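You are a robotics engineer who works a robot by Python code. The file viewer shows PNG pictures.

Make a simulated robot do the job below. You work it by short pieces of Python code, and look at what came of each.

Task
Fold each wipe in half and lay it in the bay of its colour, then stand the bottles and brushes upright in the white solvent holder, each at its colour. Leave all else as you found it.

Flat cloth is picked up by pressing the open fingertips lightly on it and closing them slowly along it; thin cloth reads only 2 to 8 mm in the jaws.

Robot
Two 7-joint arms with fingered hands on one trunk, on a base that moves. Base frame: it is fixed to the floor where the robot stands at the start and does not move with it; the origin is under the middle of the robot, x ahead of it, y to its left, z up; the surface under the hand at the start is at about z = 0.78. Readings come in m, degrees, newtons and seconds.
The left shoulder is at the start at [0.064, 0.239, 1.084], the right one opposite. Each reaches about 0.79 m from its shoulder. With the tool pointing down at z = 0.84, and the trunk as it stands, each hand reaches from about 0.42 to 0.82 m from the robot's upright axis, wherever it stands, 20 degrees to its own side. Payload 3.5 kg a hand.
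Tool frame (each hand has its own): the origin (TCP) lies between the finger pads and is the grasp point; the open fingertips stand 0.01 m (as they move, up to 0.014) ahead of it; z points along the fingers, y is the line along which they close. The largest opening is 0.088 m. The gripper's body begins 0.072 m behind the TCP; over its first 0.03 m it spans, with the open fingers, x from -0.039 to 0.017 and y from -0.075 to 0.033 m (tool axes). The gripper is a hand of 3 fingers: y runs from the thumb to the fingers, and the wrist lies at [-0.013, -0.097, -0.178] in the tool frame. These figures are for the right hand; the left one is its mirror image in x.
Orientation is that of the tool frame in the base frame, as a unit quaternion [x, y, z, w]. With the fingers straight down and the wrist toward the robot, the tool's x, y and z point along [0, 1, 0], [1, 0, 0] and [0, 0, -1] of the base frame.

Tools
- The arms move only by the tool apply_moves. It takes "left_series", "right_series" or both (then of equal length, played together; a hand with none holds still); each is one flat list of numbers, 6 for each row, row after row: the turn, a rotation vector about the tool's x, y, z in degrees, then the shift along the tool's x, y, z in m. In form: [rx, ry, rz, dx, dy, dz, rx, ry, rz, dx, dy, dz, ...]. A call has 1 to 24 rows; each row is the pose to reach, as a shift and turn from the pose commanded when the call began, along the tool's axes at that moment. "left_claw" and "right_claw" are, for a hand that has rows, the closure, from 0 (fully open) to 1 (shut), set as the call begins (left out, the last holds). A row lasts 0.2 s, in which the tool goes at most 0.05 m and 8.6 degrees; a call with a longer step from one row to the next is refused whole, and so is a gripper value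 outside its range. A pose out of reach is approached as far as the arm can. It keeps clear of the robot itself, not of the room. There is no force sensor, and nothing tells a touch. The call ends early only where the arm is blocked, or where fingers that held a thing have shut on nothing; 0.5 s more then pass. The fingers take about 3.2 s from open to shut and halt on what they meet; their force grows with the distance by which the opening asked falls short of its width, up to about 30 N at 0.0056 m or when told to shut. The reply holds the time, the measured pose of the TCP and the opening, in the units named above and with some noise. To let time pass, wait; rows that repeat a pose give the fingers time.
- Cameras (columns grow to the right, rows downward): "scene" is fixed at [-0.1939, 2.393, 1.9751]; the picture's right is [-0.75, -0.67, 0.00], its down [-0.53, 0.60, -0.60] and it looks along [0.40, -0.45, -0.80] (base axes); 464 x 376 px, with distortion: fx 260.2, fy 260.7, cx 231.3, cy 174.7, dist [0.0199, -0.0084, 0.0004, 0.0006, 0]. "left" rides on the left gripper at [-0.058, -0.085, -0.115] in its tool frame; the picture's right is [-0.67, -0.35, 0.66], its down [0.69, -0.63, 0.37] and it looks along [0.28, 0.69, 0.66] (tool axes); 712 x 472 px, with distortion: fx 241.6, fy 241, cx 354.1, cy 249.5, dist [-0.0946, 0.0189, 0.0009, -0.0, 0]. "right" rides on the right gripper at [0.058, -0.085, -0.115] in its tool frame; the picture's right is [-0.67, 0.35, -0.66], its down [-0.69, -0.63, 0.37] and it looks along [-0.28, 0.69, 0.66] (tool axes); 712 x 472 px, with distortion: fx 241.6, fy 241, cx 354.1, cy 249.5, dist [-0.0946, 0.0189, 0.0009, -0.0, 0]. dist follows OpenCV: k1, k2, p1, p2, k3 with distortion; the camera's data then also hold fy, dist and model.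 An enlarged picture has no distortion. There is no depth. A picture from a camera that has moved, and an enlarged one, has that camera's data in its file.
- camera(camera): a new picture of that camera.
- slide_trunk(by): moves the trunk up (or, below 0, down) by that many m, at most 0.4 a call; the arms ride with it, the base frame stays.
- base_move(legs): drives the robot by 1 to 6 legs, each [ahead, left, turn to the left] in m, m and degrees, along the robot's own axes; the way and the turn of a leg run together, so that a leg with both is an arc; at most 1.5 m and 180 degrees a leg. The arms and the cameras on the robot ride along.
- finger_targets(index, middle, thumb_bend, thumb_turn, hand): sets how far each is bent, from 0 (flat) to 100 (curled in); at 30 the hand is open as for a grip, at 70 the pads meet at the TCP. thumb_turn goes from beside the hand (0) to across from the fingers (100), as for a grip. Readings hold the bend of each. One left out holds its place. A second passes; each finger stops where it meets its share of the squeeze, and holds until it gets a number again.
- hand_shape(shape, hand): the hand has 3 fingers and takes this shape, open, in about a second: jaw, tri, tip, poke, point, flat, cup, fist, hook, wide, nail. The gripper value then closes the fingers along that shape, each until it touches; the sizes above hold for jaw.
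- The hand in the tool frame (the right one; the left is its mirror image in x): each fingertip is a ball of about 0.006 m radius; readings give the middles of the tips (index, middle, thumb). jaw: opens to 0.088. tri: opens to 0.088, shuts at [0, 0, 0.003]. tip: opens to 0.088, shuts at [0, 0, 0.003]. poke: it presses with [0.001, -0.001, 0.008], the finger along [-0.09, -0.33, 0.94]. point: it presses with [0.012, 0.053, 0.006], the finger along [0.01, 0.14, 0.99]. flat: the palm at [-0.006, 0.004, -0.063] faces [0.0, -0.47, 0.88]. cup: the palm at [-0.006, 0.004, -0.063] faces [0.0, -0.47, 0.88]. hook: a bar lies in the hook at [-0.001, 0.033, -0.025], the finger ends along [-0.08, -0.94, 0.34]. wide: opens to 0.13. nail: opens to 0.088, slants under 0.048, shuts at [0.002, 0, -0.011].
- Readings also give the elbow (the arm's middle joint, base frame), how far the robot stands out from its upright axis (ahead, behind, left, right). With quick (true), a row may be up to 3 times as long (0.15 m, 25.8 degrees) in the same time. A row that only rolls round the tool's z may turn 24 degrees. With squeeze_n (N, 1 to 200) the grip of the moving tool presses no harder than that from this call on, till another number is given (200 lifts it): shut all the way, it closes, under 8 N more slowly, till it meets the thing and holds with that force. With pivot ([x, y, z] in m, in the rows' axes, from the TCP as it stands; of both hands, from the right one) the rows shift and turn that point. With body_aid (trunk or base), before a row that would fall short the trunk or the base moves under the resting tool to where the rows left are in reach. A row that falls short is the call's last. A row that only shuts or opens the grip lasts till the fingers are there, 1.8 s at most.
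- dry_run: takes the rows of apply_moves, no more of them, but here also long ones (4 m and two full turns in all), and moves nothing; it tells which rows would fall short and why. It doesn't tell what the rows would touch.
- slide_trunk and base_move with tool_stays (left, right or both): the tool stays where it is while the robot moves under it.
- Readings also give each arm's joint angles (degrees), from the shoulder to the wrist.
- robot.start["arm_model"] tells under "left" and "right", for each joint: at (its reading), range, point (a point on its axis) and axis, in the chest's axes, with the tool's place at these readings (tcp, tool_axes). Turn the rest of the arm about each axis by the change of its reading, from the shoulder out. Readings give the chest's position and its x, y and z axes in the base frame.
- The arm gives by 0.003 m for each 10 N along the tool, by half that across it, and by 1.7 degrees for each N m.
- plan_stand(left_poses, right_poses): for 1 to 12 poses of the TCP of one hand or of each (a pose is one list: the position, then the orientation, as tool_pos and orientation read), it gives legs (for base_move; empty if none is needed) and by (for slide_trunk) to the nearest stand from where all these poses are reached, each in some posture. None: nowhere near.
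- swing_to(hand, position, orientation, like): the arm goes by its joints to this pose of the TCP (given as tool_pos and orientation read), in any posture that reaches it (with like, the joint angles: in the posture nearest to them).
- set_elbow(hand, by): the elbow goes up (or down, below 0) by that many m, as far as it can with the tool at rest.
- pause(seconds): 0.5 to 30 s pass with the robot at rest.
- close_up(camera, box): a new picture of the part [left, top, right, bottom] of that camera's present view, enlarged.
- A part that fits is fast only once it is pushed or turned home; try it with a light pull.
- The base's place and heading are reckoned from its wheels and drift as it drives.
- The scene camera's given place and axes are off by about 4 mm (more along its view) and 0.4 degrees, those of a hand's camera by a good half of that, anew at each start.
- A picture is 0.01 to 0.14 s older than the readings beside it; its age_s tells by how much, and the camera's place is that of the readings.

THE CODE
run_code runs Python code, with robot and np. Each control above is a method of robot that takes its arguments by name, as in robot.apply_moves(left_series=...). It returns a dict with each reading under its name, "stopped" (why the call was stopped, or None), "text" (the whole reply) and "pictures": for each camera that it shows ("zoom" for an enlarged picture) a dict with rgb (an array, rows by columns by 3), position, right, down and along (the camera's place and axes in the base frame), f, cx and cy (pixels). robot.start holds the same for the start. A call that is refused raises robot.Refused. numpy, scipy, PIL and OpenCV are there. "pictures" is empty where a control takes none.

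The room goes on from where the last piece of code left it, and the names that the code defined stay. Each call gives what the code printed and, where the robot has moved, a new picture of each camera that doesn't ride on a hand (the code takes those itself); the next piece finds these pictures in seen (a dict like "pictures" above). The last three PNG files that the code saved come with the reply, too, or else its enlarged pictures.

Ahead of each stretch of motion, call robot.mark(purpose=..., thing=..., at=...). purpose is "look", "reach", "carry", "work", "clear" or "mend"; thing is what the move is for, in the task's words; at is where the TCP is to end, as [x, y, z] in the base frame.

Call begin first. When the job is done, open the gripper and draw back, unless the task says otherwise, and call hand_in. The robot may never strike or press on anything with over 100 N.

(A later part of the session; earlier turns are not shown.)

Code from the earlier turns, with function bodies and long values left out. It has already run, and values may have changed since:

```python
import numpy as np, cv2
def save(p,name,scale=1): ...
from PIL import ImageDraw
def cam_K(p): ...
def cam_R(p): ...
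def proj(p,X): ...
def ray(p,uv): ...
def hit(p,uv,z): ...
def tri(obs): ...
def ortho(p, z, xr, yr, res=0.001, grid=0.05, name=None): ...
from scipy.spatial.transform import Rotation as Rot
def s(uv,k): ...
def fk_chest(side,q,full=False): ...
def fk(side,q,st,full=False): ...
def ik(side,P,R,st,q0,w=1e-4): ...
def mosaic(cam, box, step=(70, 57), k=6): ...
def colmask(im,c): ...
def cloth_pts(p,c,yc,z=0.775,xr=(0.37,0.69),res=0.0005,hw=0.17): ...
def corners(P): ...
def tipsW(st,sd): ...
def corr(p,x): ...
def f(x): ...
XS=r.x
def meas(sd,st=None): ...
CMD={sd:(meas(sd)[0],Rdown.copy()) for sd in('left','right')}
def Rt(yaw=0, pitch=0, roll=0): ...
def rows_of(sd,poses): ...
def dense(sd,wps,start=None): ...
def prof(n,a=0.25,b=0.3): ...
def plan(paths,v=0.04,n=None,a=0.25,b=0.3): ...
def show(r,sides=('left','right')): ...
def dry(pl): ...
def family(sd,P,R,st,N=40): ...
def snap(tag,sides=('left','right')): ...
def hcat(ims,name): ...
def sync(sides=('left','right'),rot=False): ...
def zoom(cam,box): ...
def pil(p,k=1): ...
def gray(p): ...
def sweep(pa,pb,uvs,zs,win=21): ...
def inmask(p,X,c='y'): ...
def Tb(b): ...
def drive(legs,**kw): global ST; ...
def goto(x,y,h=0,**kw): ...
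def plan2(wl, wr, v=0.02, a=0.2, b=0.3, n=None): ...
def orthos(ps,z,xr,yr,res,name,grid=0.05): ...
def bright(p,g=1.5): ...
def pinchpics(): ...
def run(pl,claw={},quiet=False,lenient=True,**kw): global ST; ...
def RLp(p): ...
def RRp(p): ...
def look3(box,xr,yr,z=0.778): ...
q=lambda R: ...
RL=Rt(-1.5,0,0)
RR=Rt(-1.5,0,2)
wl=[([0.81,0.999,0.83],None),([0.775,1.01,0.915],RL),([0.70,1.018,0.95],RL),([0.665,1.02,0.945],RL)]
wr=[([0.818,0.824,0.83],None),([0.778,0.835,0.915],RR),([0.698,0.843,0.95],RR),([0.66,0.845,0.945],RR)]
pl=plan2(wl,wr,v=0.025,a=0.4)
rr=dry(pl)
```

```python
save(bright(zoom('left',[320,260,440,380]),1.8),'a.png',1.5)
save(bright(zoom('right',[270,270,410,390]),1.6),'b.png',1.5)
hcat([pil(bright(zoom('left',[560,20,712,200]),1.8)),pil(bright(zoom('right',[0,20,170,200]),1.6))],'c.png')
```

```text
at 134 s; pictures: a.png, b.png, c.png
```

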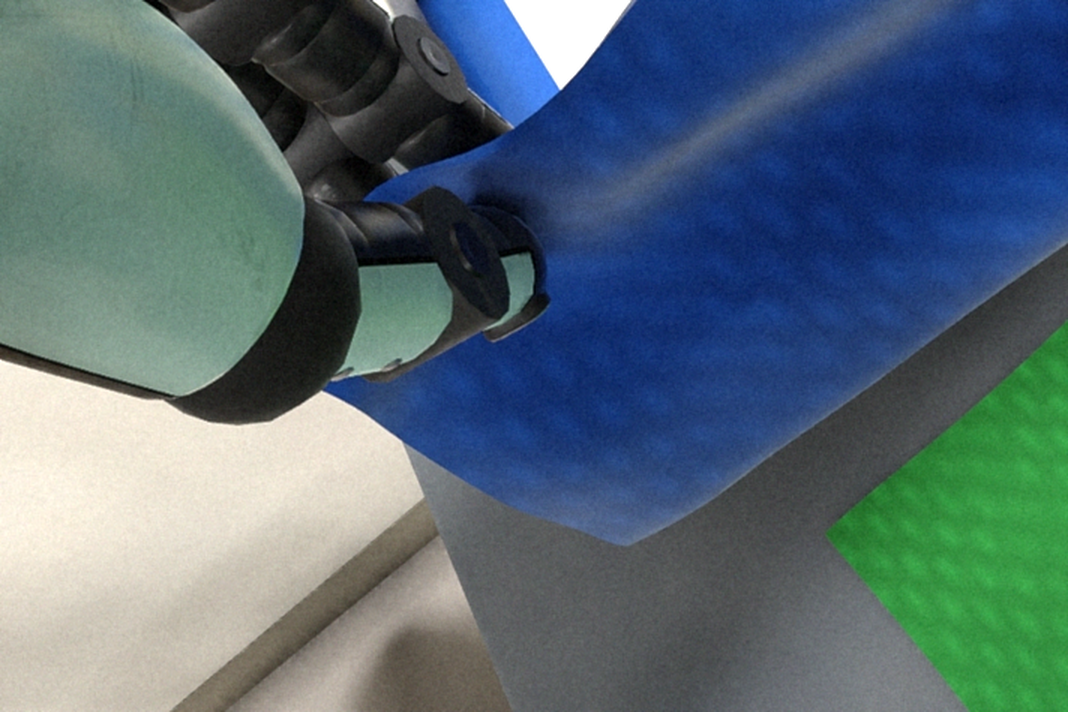

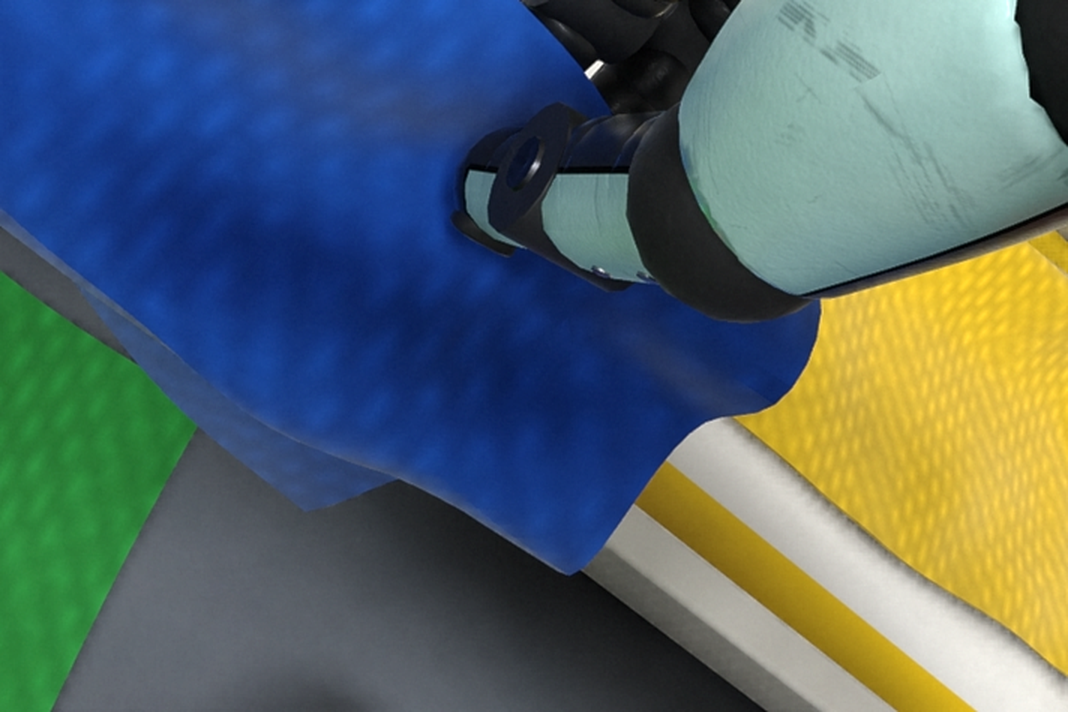

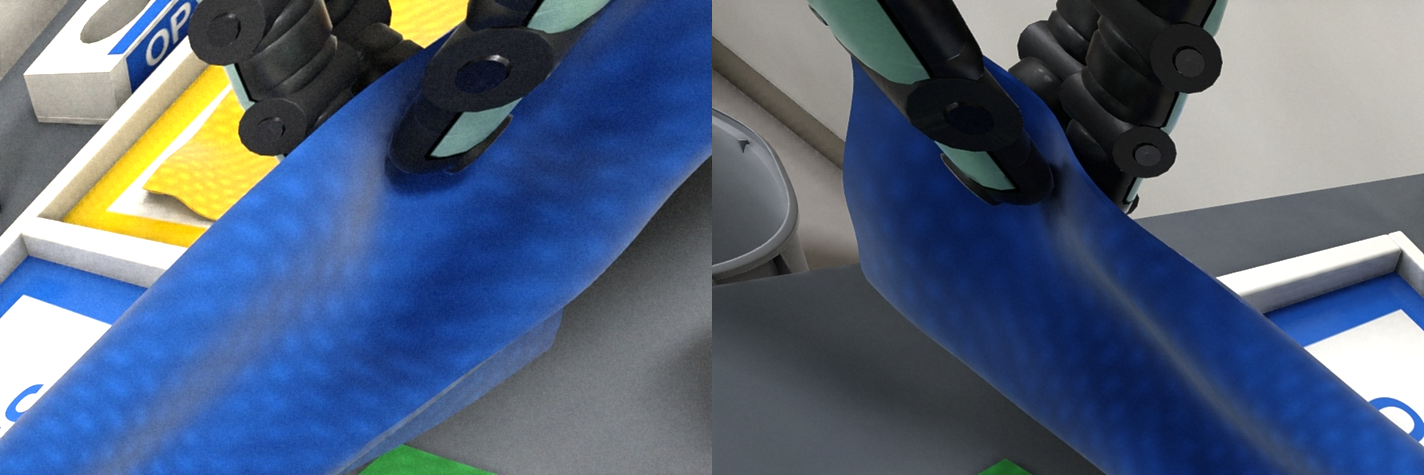

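```python
def both(ws,yl,yr,dz=0,dx=0,rr_=2,yaw=-1.5):
    return [([x,yl,z],Rt(yaw,p)) for x,z,p in ws],[([x+dx,yr,z+dz],Rt(yaw,p,rr_)) for x,z,p in ws]
wl,wr=both([(0.72,0.94,5),(0.765,0.918,8),(0.755,0.885,0),(0.70,0.882,-10),(0.655,0.886,-15)],1.022,0.847,dx=-0.004)
pl=plan2(wl,wr,v=0.02); rr=dry(pl)
if 'every row' in rr['text']:
    robot.mark(purpose='mend',thing='blue wipe: part the layers so the tucked flap drops',at=wl[-1][0])
    r=run(pl)
    h39=look3([245,55,295,105],(0.55,0.86),(0.75,1.11))
```

```text
every row is in reach
left fingertips at the last pose, as now bent (base frame): [[0.657, 1.017, 0.882], [0.658, 1.031, 0.883], [0.646, 1.023, 0.886]]
right fingertips at the last pose, as now bent (base frame): [[0.655, 0.854, 0.882], [0.658, 0.839, 0.881], [0.643, 0.847, 0.886]]
t 138.1 stopped: None base [0.1002, 0.9333, 0.8]
left [0.6554 1.0231 0.8867] err [0.4 1.1 0.7] [0.1 0.2 0. ] w 0.0 q [116.6, 55.4, -50.1, 107.8, 135.7, -137.3, 125.4] elb [0.542, 1.293, 0.971]
   tips [[-0.0046, 0.003, 0.0037], [0.0091, 0.003, 0.0033], [-0.0005, -0.009, 0.0025]] [70.0, 71.0, 69.0, 100.0]
right [0.6514 0.8473 0.8863] err [0.4 0.3 0.3] [-0.3  0.3 -0.3] w 0.0 q [145.8, 66.2, -89.8, 110.8, -110.3, 98.6, -132.3] elb [0.495, 0.562, 1.078]
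   tips [[0.0061, 0.0053, 0.004], [-0.0086, 0.0076, 0.0035], [-0.0009, -0.0085, 0.0033]] [70.0, 69.0, 70.0, 100.0]
at 139 s; pictures: scene, b.png, a.png, c.png
```

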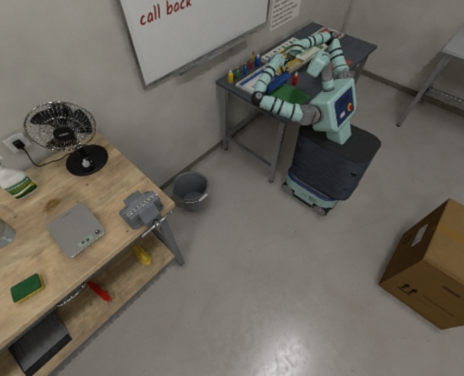

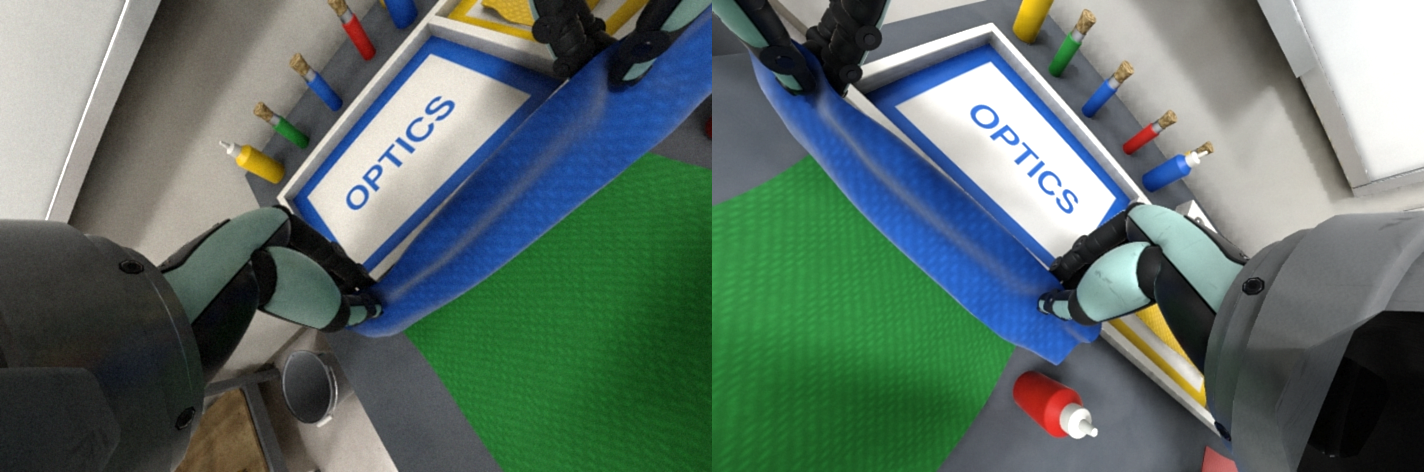

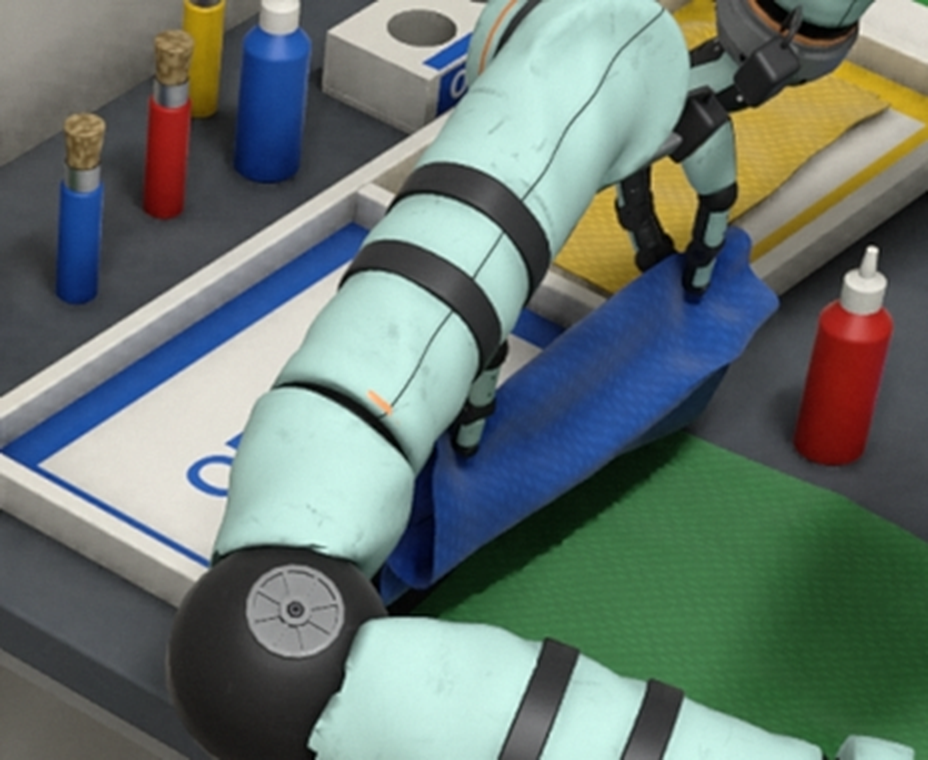

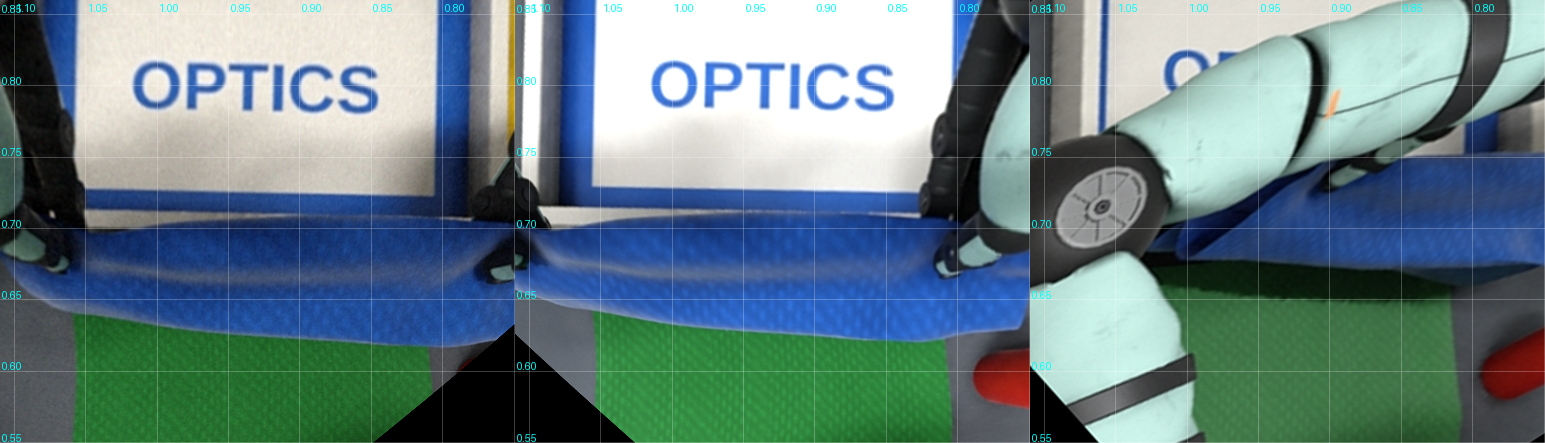

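```python
for p in(-55,-48,-42,-36):
    wl,wr=both([(0.645,0.92,p)],1.022,0.847,dx=-0.004)
    pl=plan2(wl,wr,v=0.03); rr=dry(pl)
    if 'every row' in rr['text']: break
print(p)
if 'every row' in rr['text']:
    robot.mark(purpose='mend',thing='blue wipe: part the layers so the tucked flap drops',at=wl[-1][0])
    r=run(pl)
    h40=look3([245,55,295,105],(0.55,0.86),(0.75,1.11))
```

```text
left hand would fall short: row 7, 8, 9, 10 (row 7: joint 5 at its end (1 is at the shoulder); short by 0.004 m and 4.0 degrees; the last pose is in reach with the trunk moved by 0.1 m; with body_aid the robot looks for a place from which the rows are in reach)
left fingertips at the last pose, as now bent (base frame): [[0.644, 1.017, 0.916], [0.645, 1.031, 0.916], [0.638, 1.023, 0.926]]
right fingertips at the last pose, as now bent (base frame): [[0.641, 0.854, 0.915], [0.643, 0.839, 0.912], [0.634, 0.847, 0.926]]
left hand would fall short: row 7, 8 (row 7: joint 5 at its end (1 is at the shoulder); short by 0.005 m and 5.0 degrees; another posture of the arm reaches the last pose; with body_aid the robot looks for a place from which the rows are in reach)
left fingertips at the last pose, as now bent (base frame): [[0.644, 1.017, 0.916], [0.645, 1.031, 0.916], [0.637, 1.023, 0.925]]
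right fingertips at the last pose, as now bent (base frame): [[0.642, 0.854, 0.915], [0.644, 0.839, 0.912], [0.634, 0.847, 0.925]]
every row is in reach
left fingertips at the last pose, as now bent (base frame): [[0.645, 1.017, 0.916], [0.646, 1.031, 0.916], [0.637, 1.023, 0.925]]
right fingertips at the last pose, as now bent (base frame): [[0.643, 0.854, 0.915], [0.645, 0.839, 0.913], [0.634, 0.847, 0.924]]
-42
t 140.7 stopped: None base [0.1003, 0.9333, 0.8]
left [0.6462 1.0232 0.9198] err [ 1.2  1.2 -0.2] [-0.4 -1.   0.3] w 0.0 q [143.0, 55.7, -86.8, 84.2, 164.4, -123.9, 101.6] elb [0.517, 1.265, 1.069]
   tips [[-0.0046, 0.003, 0.0037], [0.0091, 0.003, 0.0033], [-0.0005, -0.009, 0.0025]] [70.0, 71.0, 69.0, 100.0]
right [0.6419 0.8481 0.921 ] err [0.9 1.1 1. ] [-0.3  0.2 -0.3] w 0.0 q [147.1, 58.4, -93.4, 86.5, -93.6, 118.0, -159.1] elb [0.513, 0.599, 1.082]
   tips [[0.0061, 0.0053, 0.004], [-0.0092, 0.0072, 0.0022], [-0.0009, -0.0085, 0.0033]] [70.0, 69.0, 70.0, 100.0]
at 142 s; pictures: scene, b.png, a.png, c.png
```

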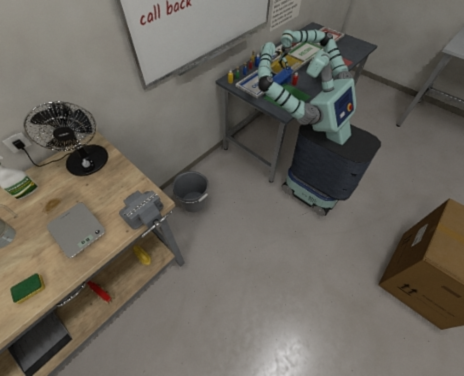

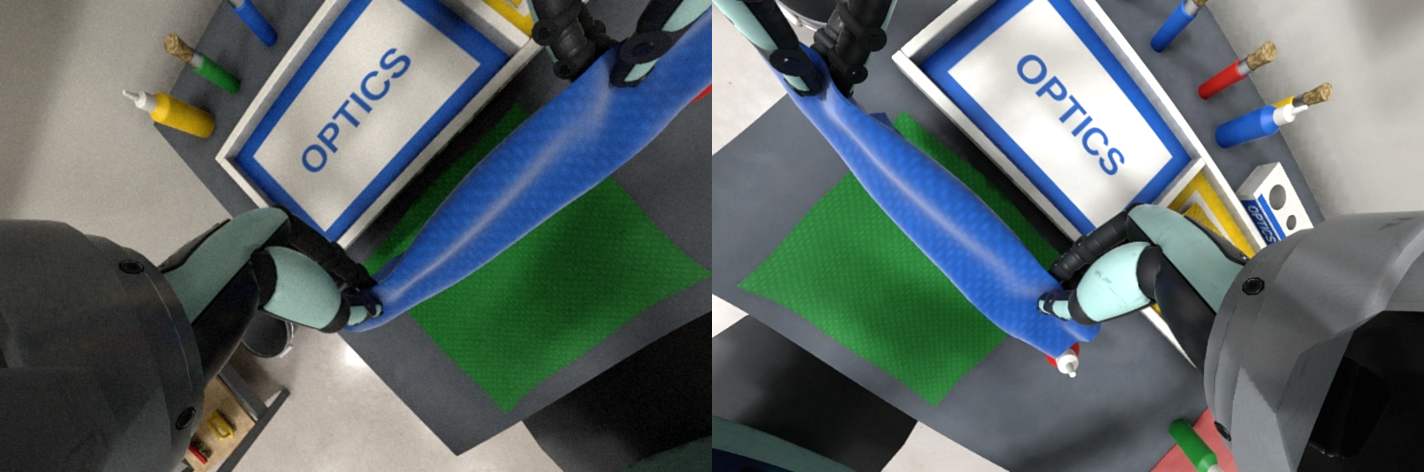

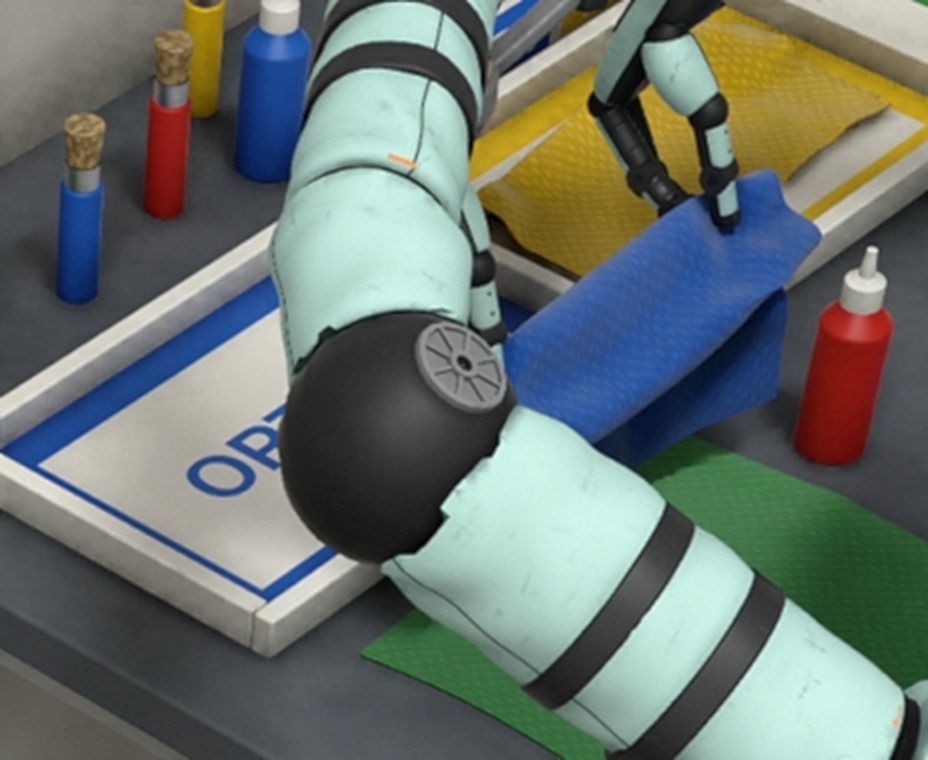

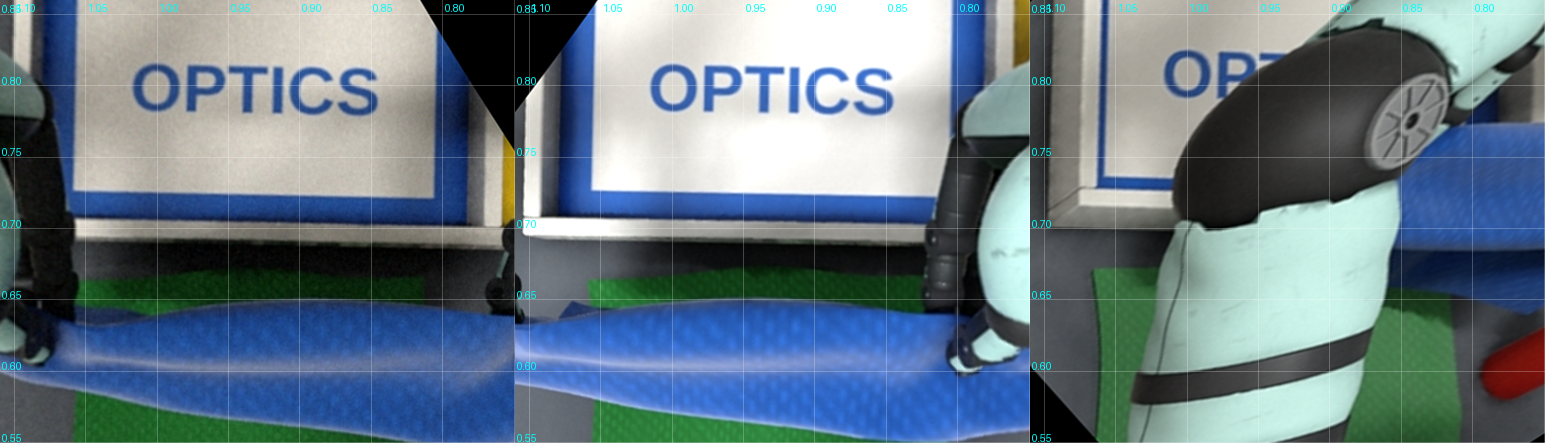

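```python
robot.mark(purpose='mend',thing='blue wipe: hang it from the left hand to free the flap',at=[0.70,1.02,1.07])
r=robot.slide_trunk(by=0.14); ST=r; sync(rot=True); show(r); print(r['chest position'],r['trunk travel left (down, up)'])
PL=np.array([0.70,1.02,1.07]); Dd=0.173
wl=[];wr=[]
for u in(0.33,0.66,1.0):
    a=55*u; p=-42+50*u; P=CMD['left'][0]*(1-u)+PL*u
    wl.append((P,Rt(-1.5,p,22*u))); wr.append((P+[-0.004,-Dd*np.cos(np.radians(a)),-Dd*np.sin(np.radians(a))],Rt(-1.5,p,2+50*u)))
pl=plan2(wl,wr,v=0.035); rr=dry(pl)
if 'every row' in rr['text']:
    r=run(pl)
    h41=snap('hang')
    hcat([pil(bright(h41['left'])),pil(bright(h41['right']))],'b.png')
    save(bright(zoom('scene',[245,35,305,100])),'a.png',2)
```

```text
t 144.0 stopped: None base [0.1002, 0.9333, 0.8]
left [0.6477 1.0235 1.0573] err [0. 0. 0.] [0. 0. 0.] w 0.0 q [122.3, 42.5, -89.3, 64.0, 158.3, -119.6, 85.2] elb [0.468, 1.221, 1.225]
   tips [[-0.0046, 0.003, 0.0037], [0.0091, 0.003, 0.0033], [-0.0005, -0.009, 0.0025]] [70.0, 71.0, 69.0, 100.0]
right [0.6426 0.8478 1.0586] err [0. 0. 0.] [0. 0. 0.] w 0.0 q [124.9, 45.4, -94.9, 67.2, -94.4, 114.6, -170.1] elb [0.467, 0.64, 1.237]
   tips [[0.0061, 0.0053, 0.004], [-0.0092, 0.0072, 0.0022], [-0.0009, -0.0085, 0.0033]] [70.0, 69.0, 70.0, 100.0]
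[0.1429, 0.9324, 1.0872] [-0.166, 0.289]
every row is in reach
left fingertips at the last pose, as now bent (base frame): [[0.702, 1.016, 1.067], [0.703, 1.029, 1.073], [0.69, 1.022, 1.068]]
right fingertips at the last pose, as now bent (base frame): [[0.701, 0.927, 0.933], [0.702, 0.917, 0.922], [0.687, 0.924, 0.927]]
t 147.6 stopped: None base [0.1002, 0.9333, 0.8]
left [0.6986 1.0191 1.0719] err [-1.4 -0.9  1.9] [-0.2  0.1 -0.2] w 0.0 q [128.1, 46.8, -91.4, 95.1, 101.8, -102.3, 96.9] elb [0.452, 1.235, 1.251]
   tips [[-0.0046, 0.003, 0.0037], [0.0091, 0.003, 0.0033], [-0.0005, -0.009, 0.0025]] [70.0, 71.0, 69.0, 100.0]
right [0.6951 0.9202 0.9304] err [-0.9 -0.6  2.1] [ 0.2  0.2 -0.2] w 0.0 q [77.7, 56.2, -67.0, 111.1, -164.5, 47.1, -69.6] elb [0.449, 0.527, 1.043]
   tips [[0.0061, 0.0053, 0.004], [-0.0092, 0.0072, 0.0022], [-0.0009, -0.0085, 0.0033]] [70.0, 69.0, 70.0, 100.0]
at 148 s; pictures: scene, b.png, a.png
```

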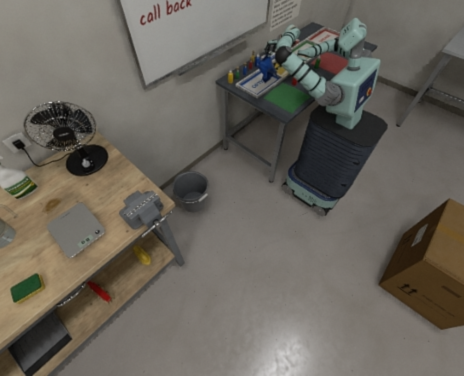

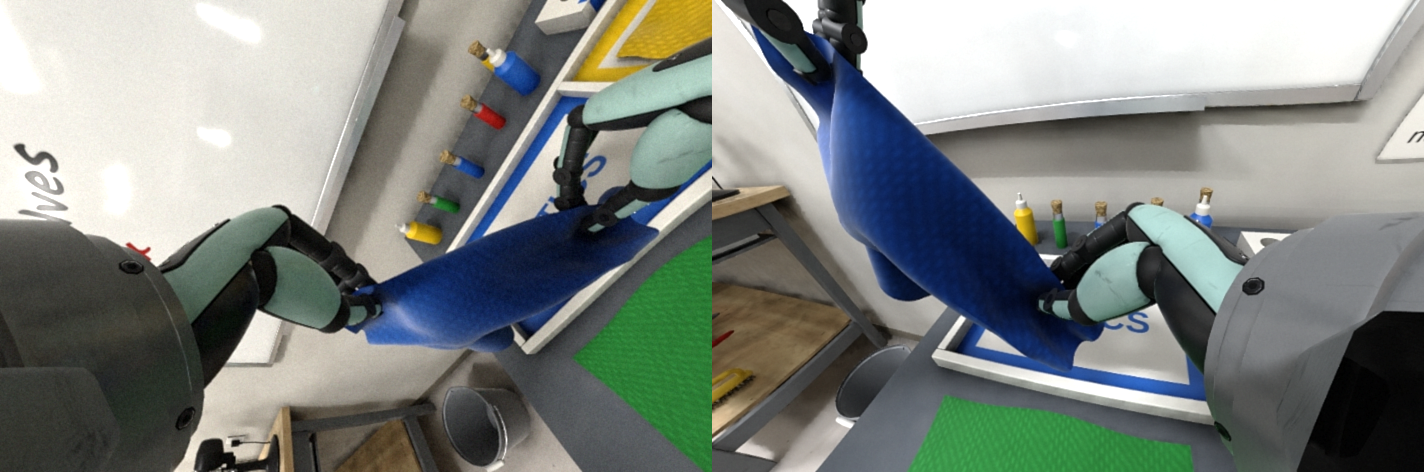

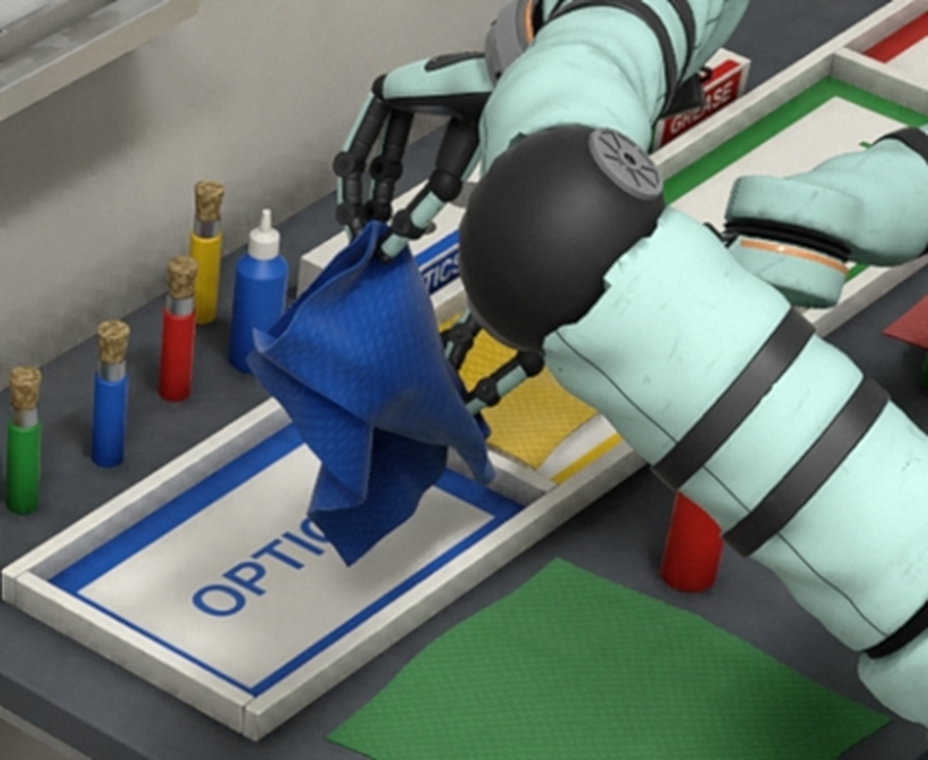

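```python
r=run({'right':[CMD['right']]},claw={'right':0.5})
h42=snap('hang2')
hcat([pil(bright(h42['left'])),pil(bright(h42['right']))],'b.png')
zs=corr(zoom('scene',[250,45,295,90]),XS);save(bright(zs),'a.png',2)
```

```text
t 149.1 stopped: None base [0.1002, 0.9333, 0.8]
right [0.6951 0.9201 0.9302] err [-0.9 -0.7  1.9] [ 0.2  0.  -0.2] w 0.0431 q [77.6, 56.2, -67.0, 111.1, -164.6, 47.1, -69.6] elb [0.448, 0.527, 1.043]
   tips [[0.0047, 0.0279, 0.0032], [-0.009, 0.0278, 0.004], [0.0001, -0.0296, 0.0023]] [50.0, 50.0, 50.0, 100.0]
at 150 s; pictures: scene, b.png, a.png
```

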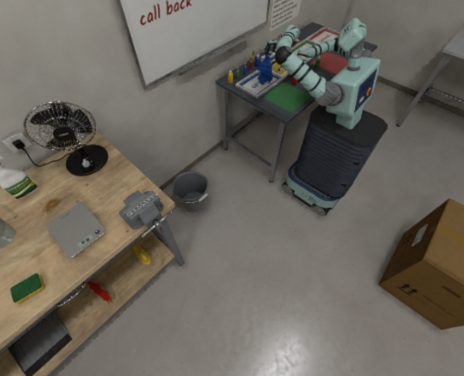

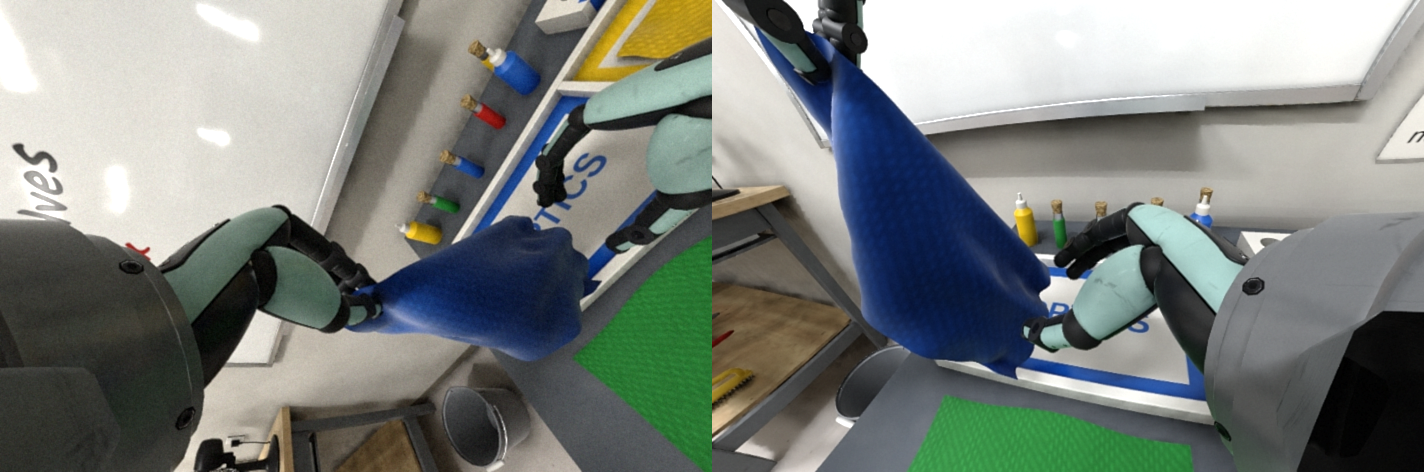

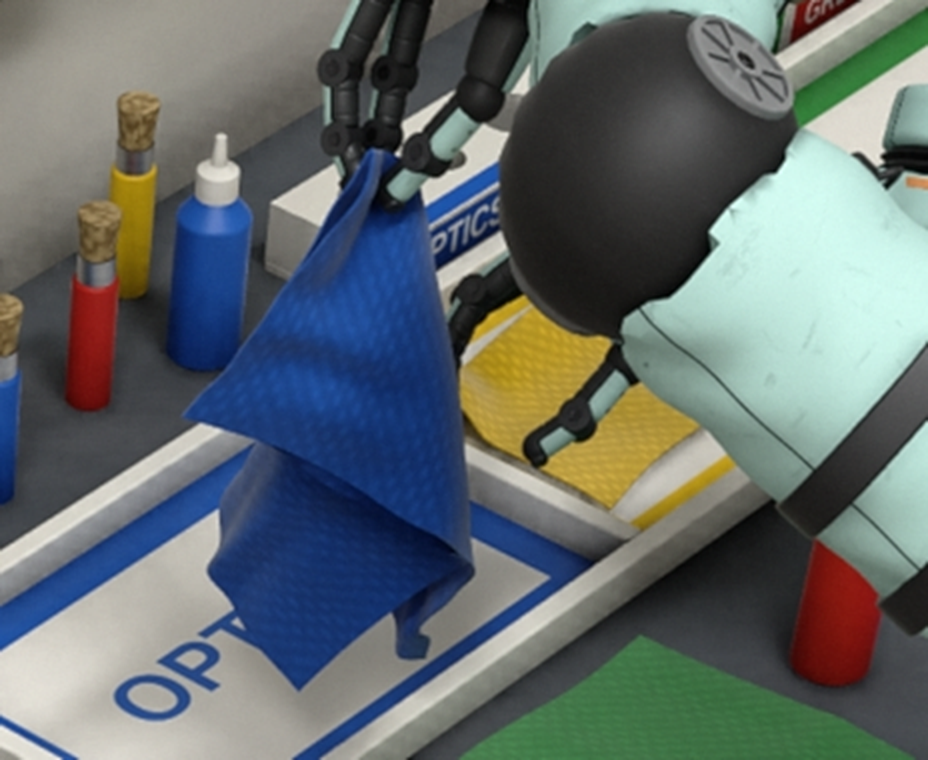

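```python
zl42=zoom('left',[450,190,630,380]); zr42=zoom('right',[140,200,380,400]); zs42=corr(zoom('scene',[256,62,278,86]),XS)
save(bright(zl42,2.2),'a.png',1.6); save(bright(zr42,1.8),'b.png',1.6); save(bright(zs42,2.2),'c.png',2)
print(zl42['position'],zr42['position'])
```

```text
[0.5956 0.9311 1.1441] [0.5938 0.8787 1.0392]
at 153 s; pictures: a.png, b.png, c.png
```

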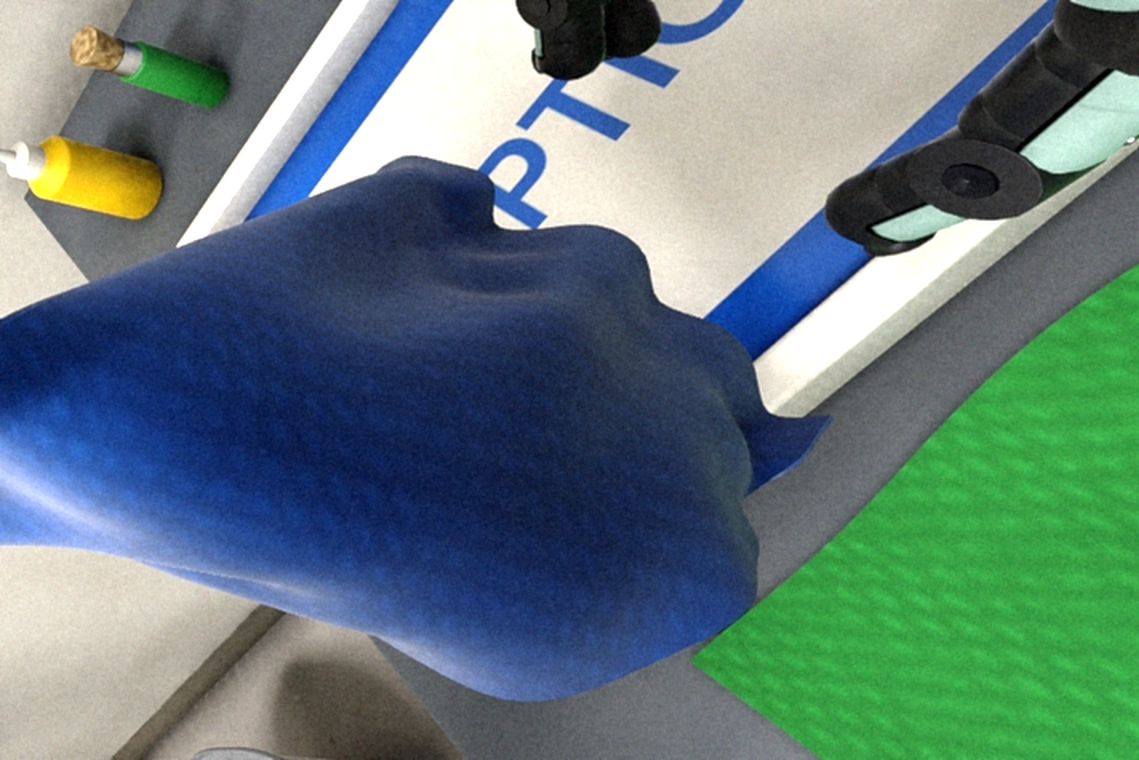

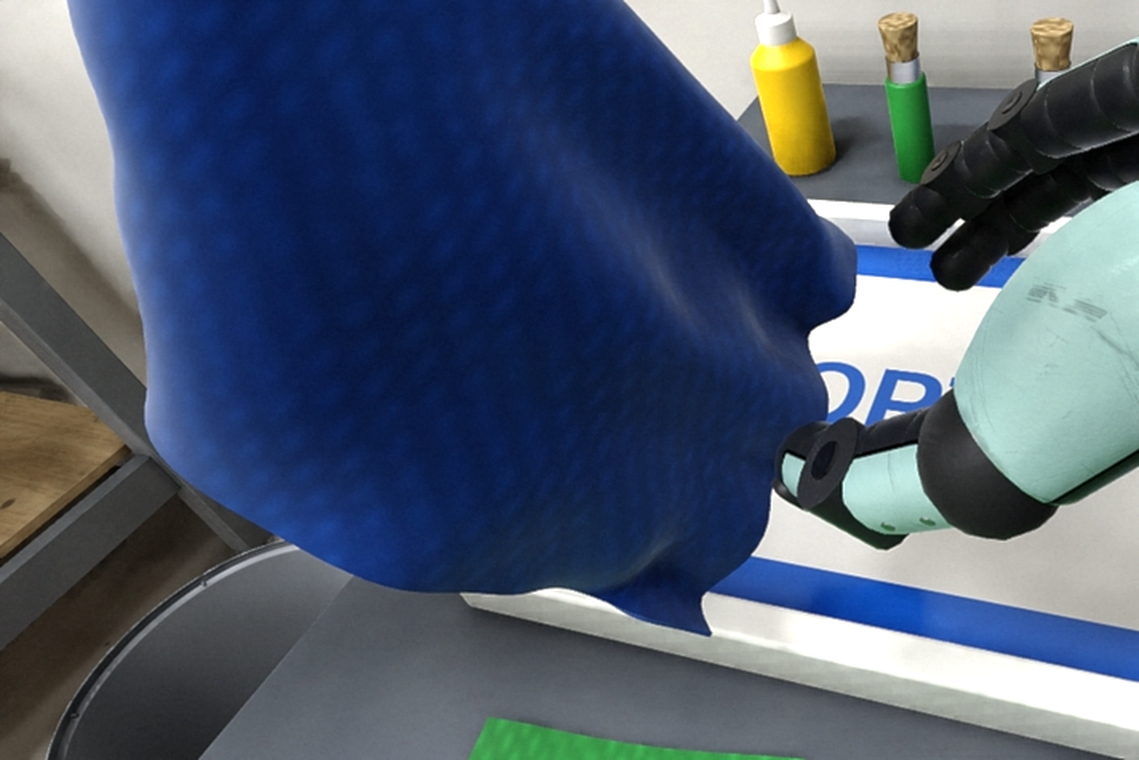

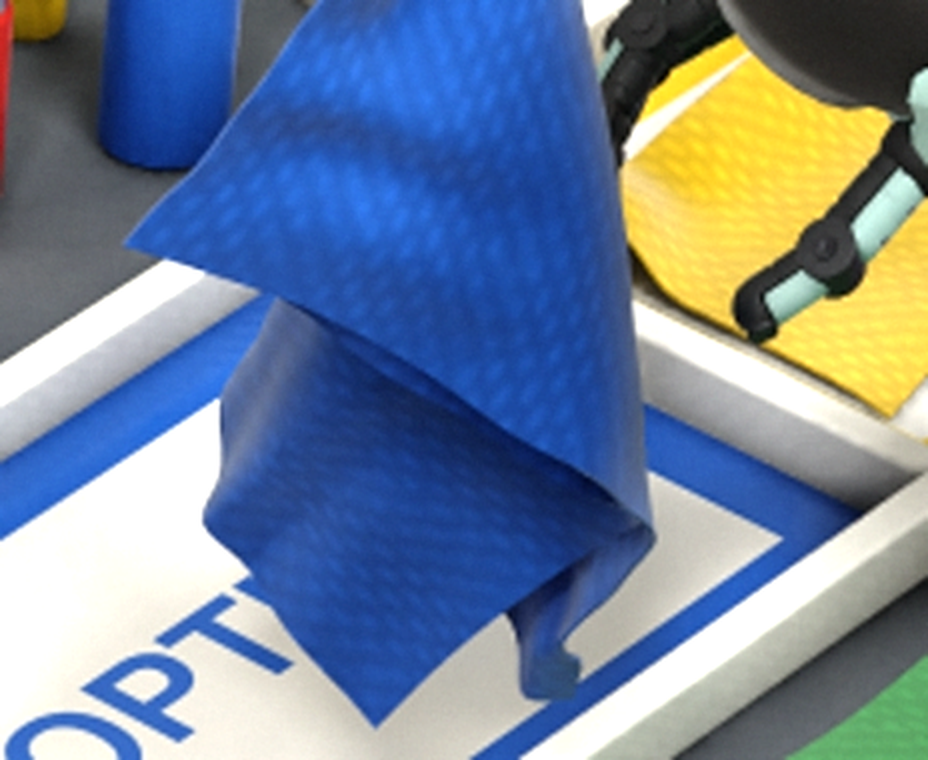

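```python
def curve3(pa,ca,pb,cb):
    # points of curve a lifted to 3D where their rays meet curve b
    cb=np.array(cb,float); t=np.r_[0,np.cumsum(np.linalg.norm(np.diff(cb,axis=0),axis=1))]; tt=np.linspace(0,t[-1],300)
    B=np.c_[np.interp(tt,t,cb[:,0]),np.interp(tt,t,cb[:,1])]
    for a in ca:
        res=[tri([(pa,a),(pb,b)]) for b in B]; e=np.array([r[1][0] for r in res])
        loc=[i for i in range(len(e)) if e[i]<0.002 and e[i]<=e[max(i-1,0)] and e[i]<=e[min(i+1,len(e)-1)]]
        print(a.round(0),[(res[i][0].round(3).tolist(),(B[i]*1.6).round(0).tolist()) for i in loc])
prs=dict(NR=((832,417),(710,635)),n0=((775,417),(705,595)),l1=((745,350),(765,530)),l2=((620,232),(826,405)),n2=((497,228),(808,332)),l3a=((490,178),(855,300)),l3b=((405,158),(853,245)))
E={}
for n,(a,b) in prs.items():
    E[n],e=tri([(zl42,s(a,1.6)),(zr42,s(b,1.6))]); print(n,E[n],np.round(e[0],4),proj(zs42,E[n])*2,np.linalg.norm(E[n]-meas('left')[0]).round(3))
ks=list(E); print(np.cumsum([np.linalg.norm(E[a]-E[b]) for a,b in zip(ks,ks[1:])]))
o=zs42['position']; PLp=meas('left')[0]
for uv,L in(((377,727),0.238),((205,520),0.22),((128,245),0.115)):
    v=ray(zs42,s(uv,2))[0]; b=(o-PLp)@v; c=(o-PLp)@(o-PLp)-L*L; disc=b*b-c
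    print(uv,[o+v*(-b+sg*np.sqrt(max(disc,0))) for sg in(-1,1)],disc)
```

```text
NR [0.6718 0.9715 0.8482] 0.0026 [618.3058 671.6811] 0.23
n0 [0.6796 0.9776 0.8481] 0.0037 [576.5143 670.4522] 0.228
l1 [0.6909 0.9654 0.8594] 0.0052 [574.6055 587.0636] 0.219
l2 [0.7204 0.9556 0.8742] 0.003 [507.0285 465.3854] 0.209
n2 [0.746  0.9705 0.8726] 0.0033 [382.7954 456.6343] 0.21
l3a [0.7537 0.9584 0.8788] 0.004 [390.2685 399.0812] 0.209
l3b [0.7784 0.9662 0.8787] 0.0032 [288.425  373.8179] 0.215
[0.0099 0.03   0.0644 0.0941 0.1097 0.1356]
(377, 727) [array([0.5797, 1.2124, 1.0003]), array([0.7128, 1.01  , 0.8342])] 0.021574644291788125
(205, 520) [array([0.6208, 1.2214, 1.0342]), array([0.7698, 1.0077, 0.8636])] 0.024231678589936134
(128, 245) [array([0.7318, 1.1014, 0.9939]), array([0.7318, 1.1014, 0.9939])] -0.0006500036696039935
at 153 s; pictures: none, as the robot has not moved
```

```python
sync(rot=True)
RL=Rot.from_euler('z',-25,degrees=True).as_matrix()@CMD['left'][1]
RG=Rt(22,0,58); G=np.array([0.716,0.974,0.907]); pre=G-0.065*RG[:,2]
pl=plan2([(CMD['left'][0],RL)],[(pre,RG)],n=9); rr=dry(pl)
if 'every row' in rr['text']:
    robot.mark(purpose='mend',thing='blue wipe: line the right hand up with the fold',at=list(pre))
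    r=run(pl,claw={'right':0.05})
    h43=snap('hang3')
    hcat([pil(bright(h43['left'])),pil(bright(h43['right']))],'b.png')
    zs=corr(zoom('scene',[250,45,295,90]),XS);save(bright(zs),'a.png',2)
```

```text
every row is in reach
left fingertips at the last pose, as now bent (base frame): [[0.701, 1.015, 1.067], [0.706, 1.027, 1.073], [0.692, 1.025, 1.068]]
right fingertips at the last pose, as now bent (base frame): [[0.76, 0.939, 0.944], [0.763, 0.933, 0.932], [0.709, 0.914, 0.941]]
t 156.6 stopped: None base [0.1002, 0.9333, 0.8]
left [0.6988 1.0196 1.072 ] err [-0.2  0.4  0.4] [ 0.2  0.1 -0.1] w 0.0 q [119.4, 56.5, -81.4, 102.9, 91.6, -84.3, 67.6] elb [0.445, 1.291, 1.221]
   tips [[-0.0046, 0.003, 0.0037], [0.0091, 0.003, 0.0033], [-0.0005, -0.009, 0.0025]] [70.0, 71.0, 69.0, 100.0]
right [0.7365 0.9236 0.9415] err [-0.1  0.7  0.1] [-0.1  0.1  0.1] w 0.082 q [77.2, 45.3, -54.9, 74.0, -74.3, 45.9, -171.1] elb [0.47, 0.571, 1.021]
   tips [[0.0045, 0.0474, 0.0035], [-0.0088, 0.0468, 0.0039], [0.0, -0.0482, 0.0015]] [32.0, 32.0, 33.0, 98.0]
at 157 s; pictures: scene, b.png, a.png
```

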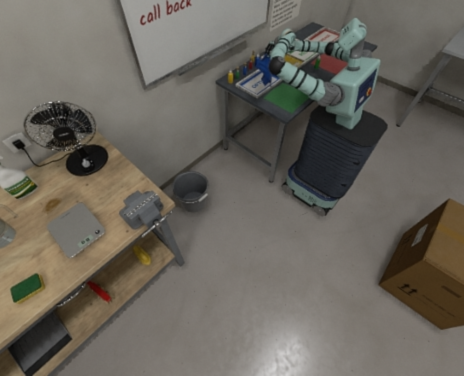

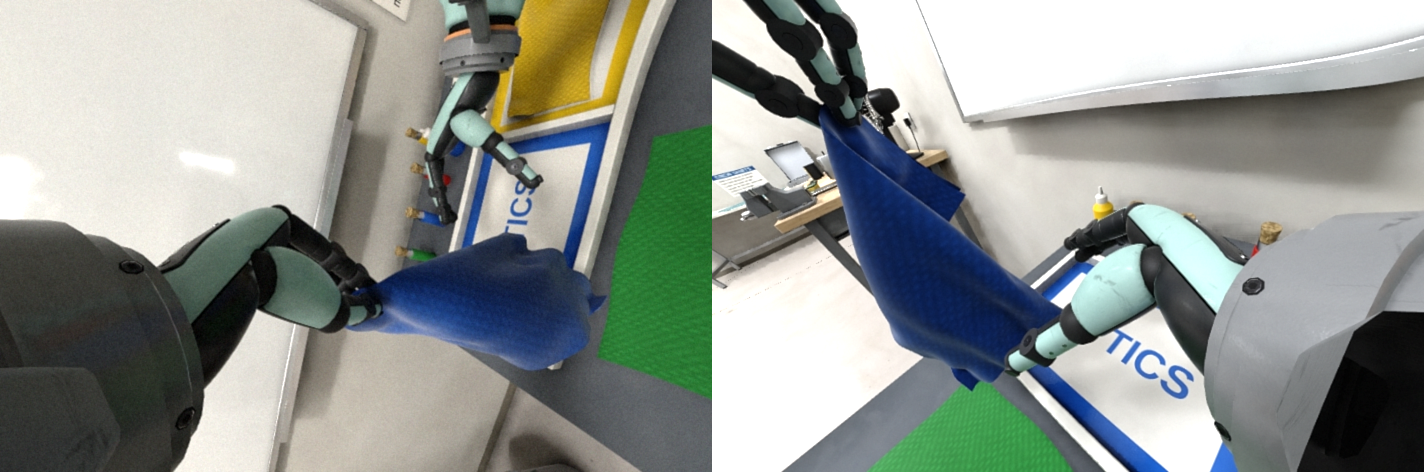

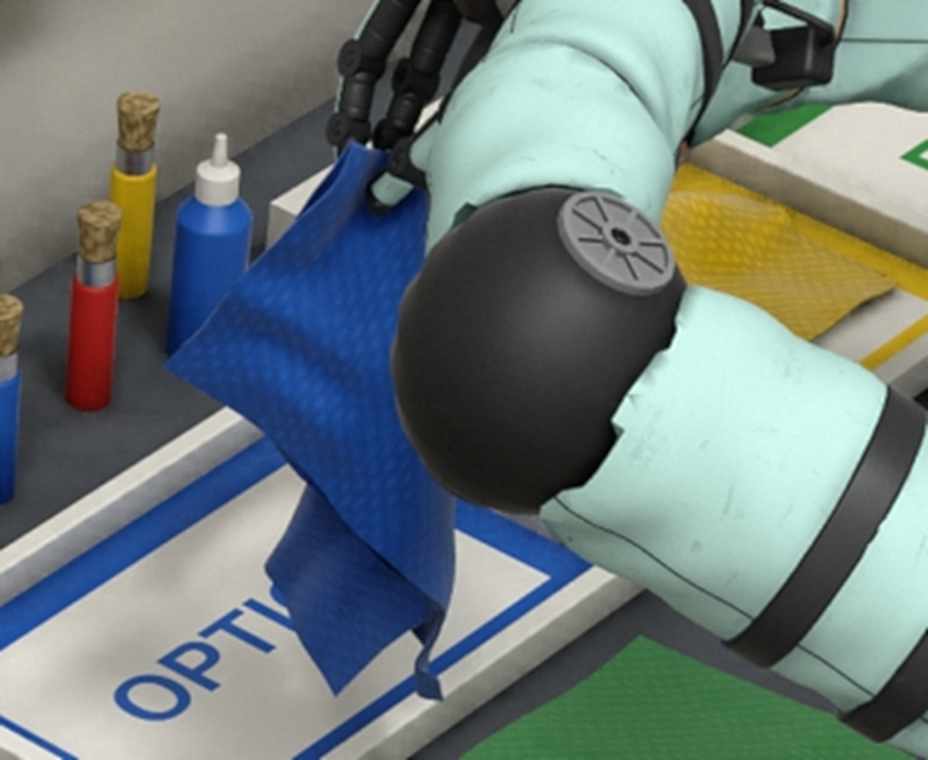

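```python
Rz=Rot.from_euler('z',-25,degrees=True).as_matrix(); P42=h42['left']['tool'][0]; P43=meas('left')[0]
E2={k:P43+Rz@(v-P42) for k,v in E.items()}
zl43=zoom('left',[400,150,630,380]); zr43=zoom('right',[140,180,420,410])
ims=[]
for p in(zl43,zr43):
    I=pil(bright(p,1.6)); D=ImageDraw.Draw(I)
    for k,v in E2.items():
        u=proj(p,v); D.ellipse([u[0]-3,u[1]-3,u[0]+3,u[1]+3],fill=(255,0,0)); D.text((u[0]+4,u[1]),k,fill=(255,0,0))
    for d_ in(-0.048,0,0.048):
        u=proj(p,G+d_*RG[:,1]); D.ellipse([u[0]-3,u[1]-3,u[0]+3,u[1]+3],fill=(255,255,0))
    ims.append(I)
hcat(ims,'a.png'); print(E2)
dry(plan({'right':[(G,RG)]},v=0.015))
```

```text
{'NR': array([0.654 , 0.9878, 0.8486]), 'n0': array([0.6636, 0.9901, 0.8485]), 'l1': array([0.6687, 0.9743, 0.8598]), 'l2': array([0.6913, 0.9529, 0.8746]), 'n2': array([0.7208, 0.9556, 0.873 ]), 'l3a': array([0.7227, 0.9414, 0.8792]), 'l3b': array([0.7484, 0.938 , 0.8791])}
every row is in reach
right fingertips at the last pose, as now bent (base frame): [[0.758, 0.998, 0.91], [0.76, 0.991, 0.897], [0.671, 0.958, 0.906]]
at 158 s; pictures: scene, a.png
```

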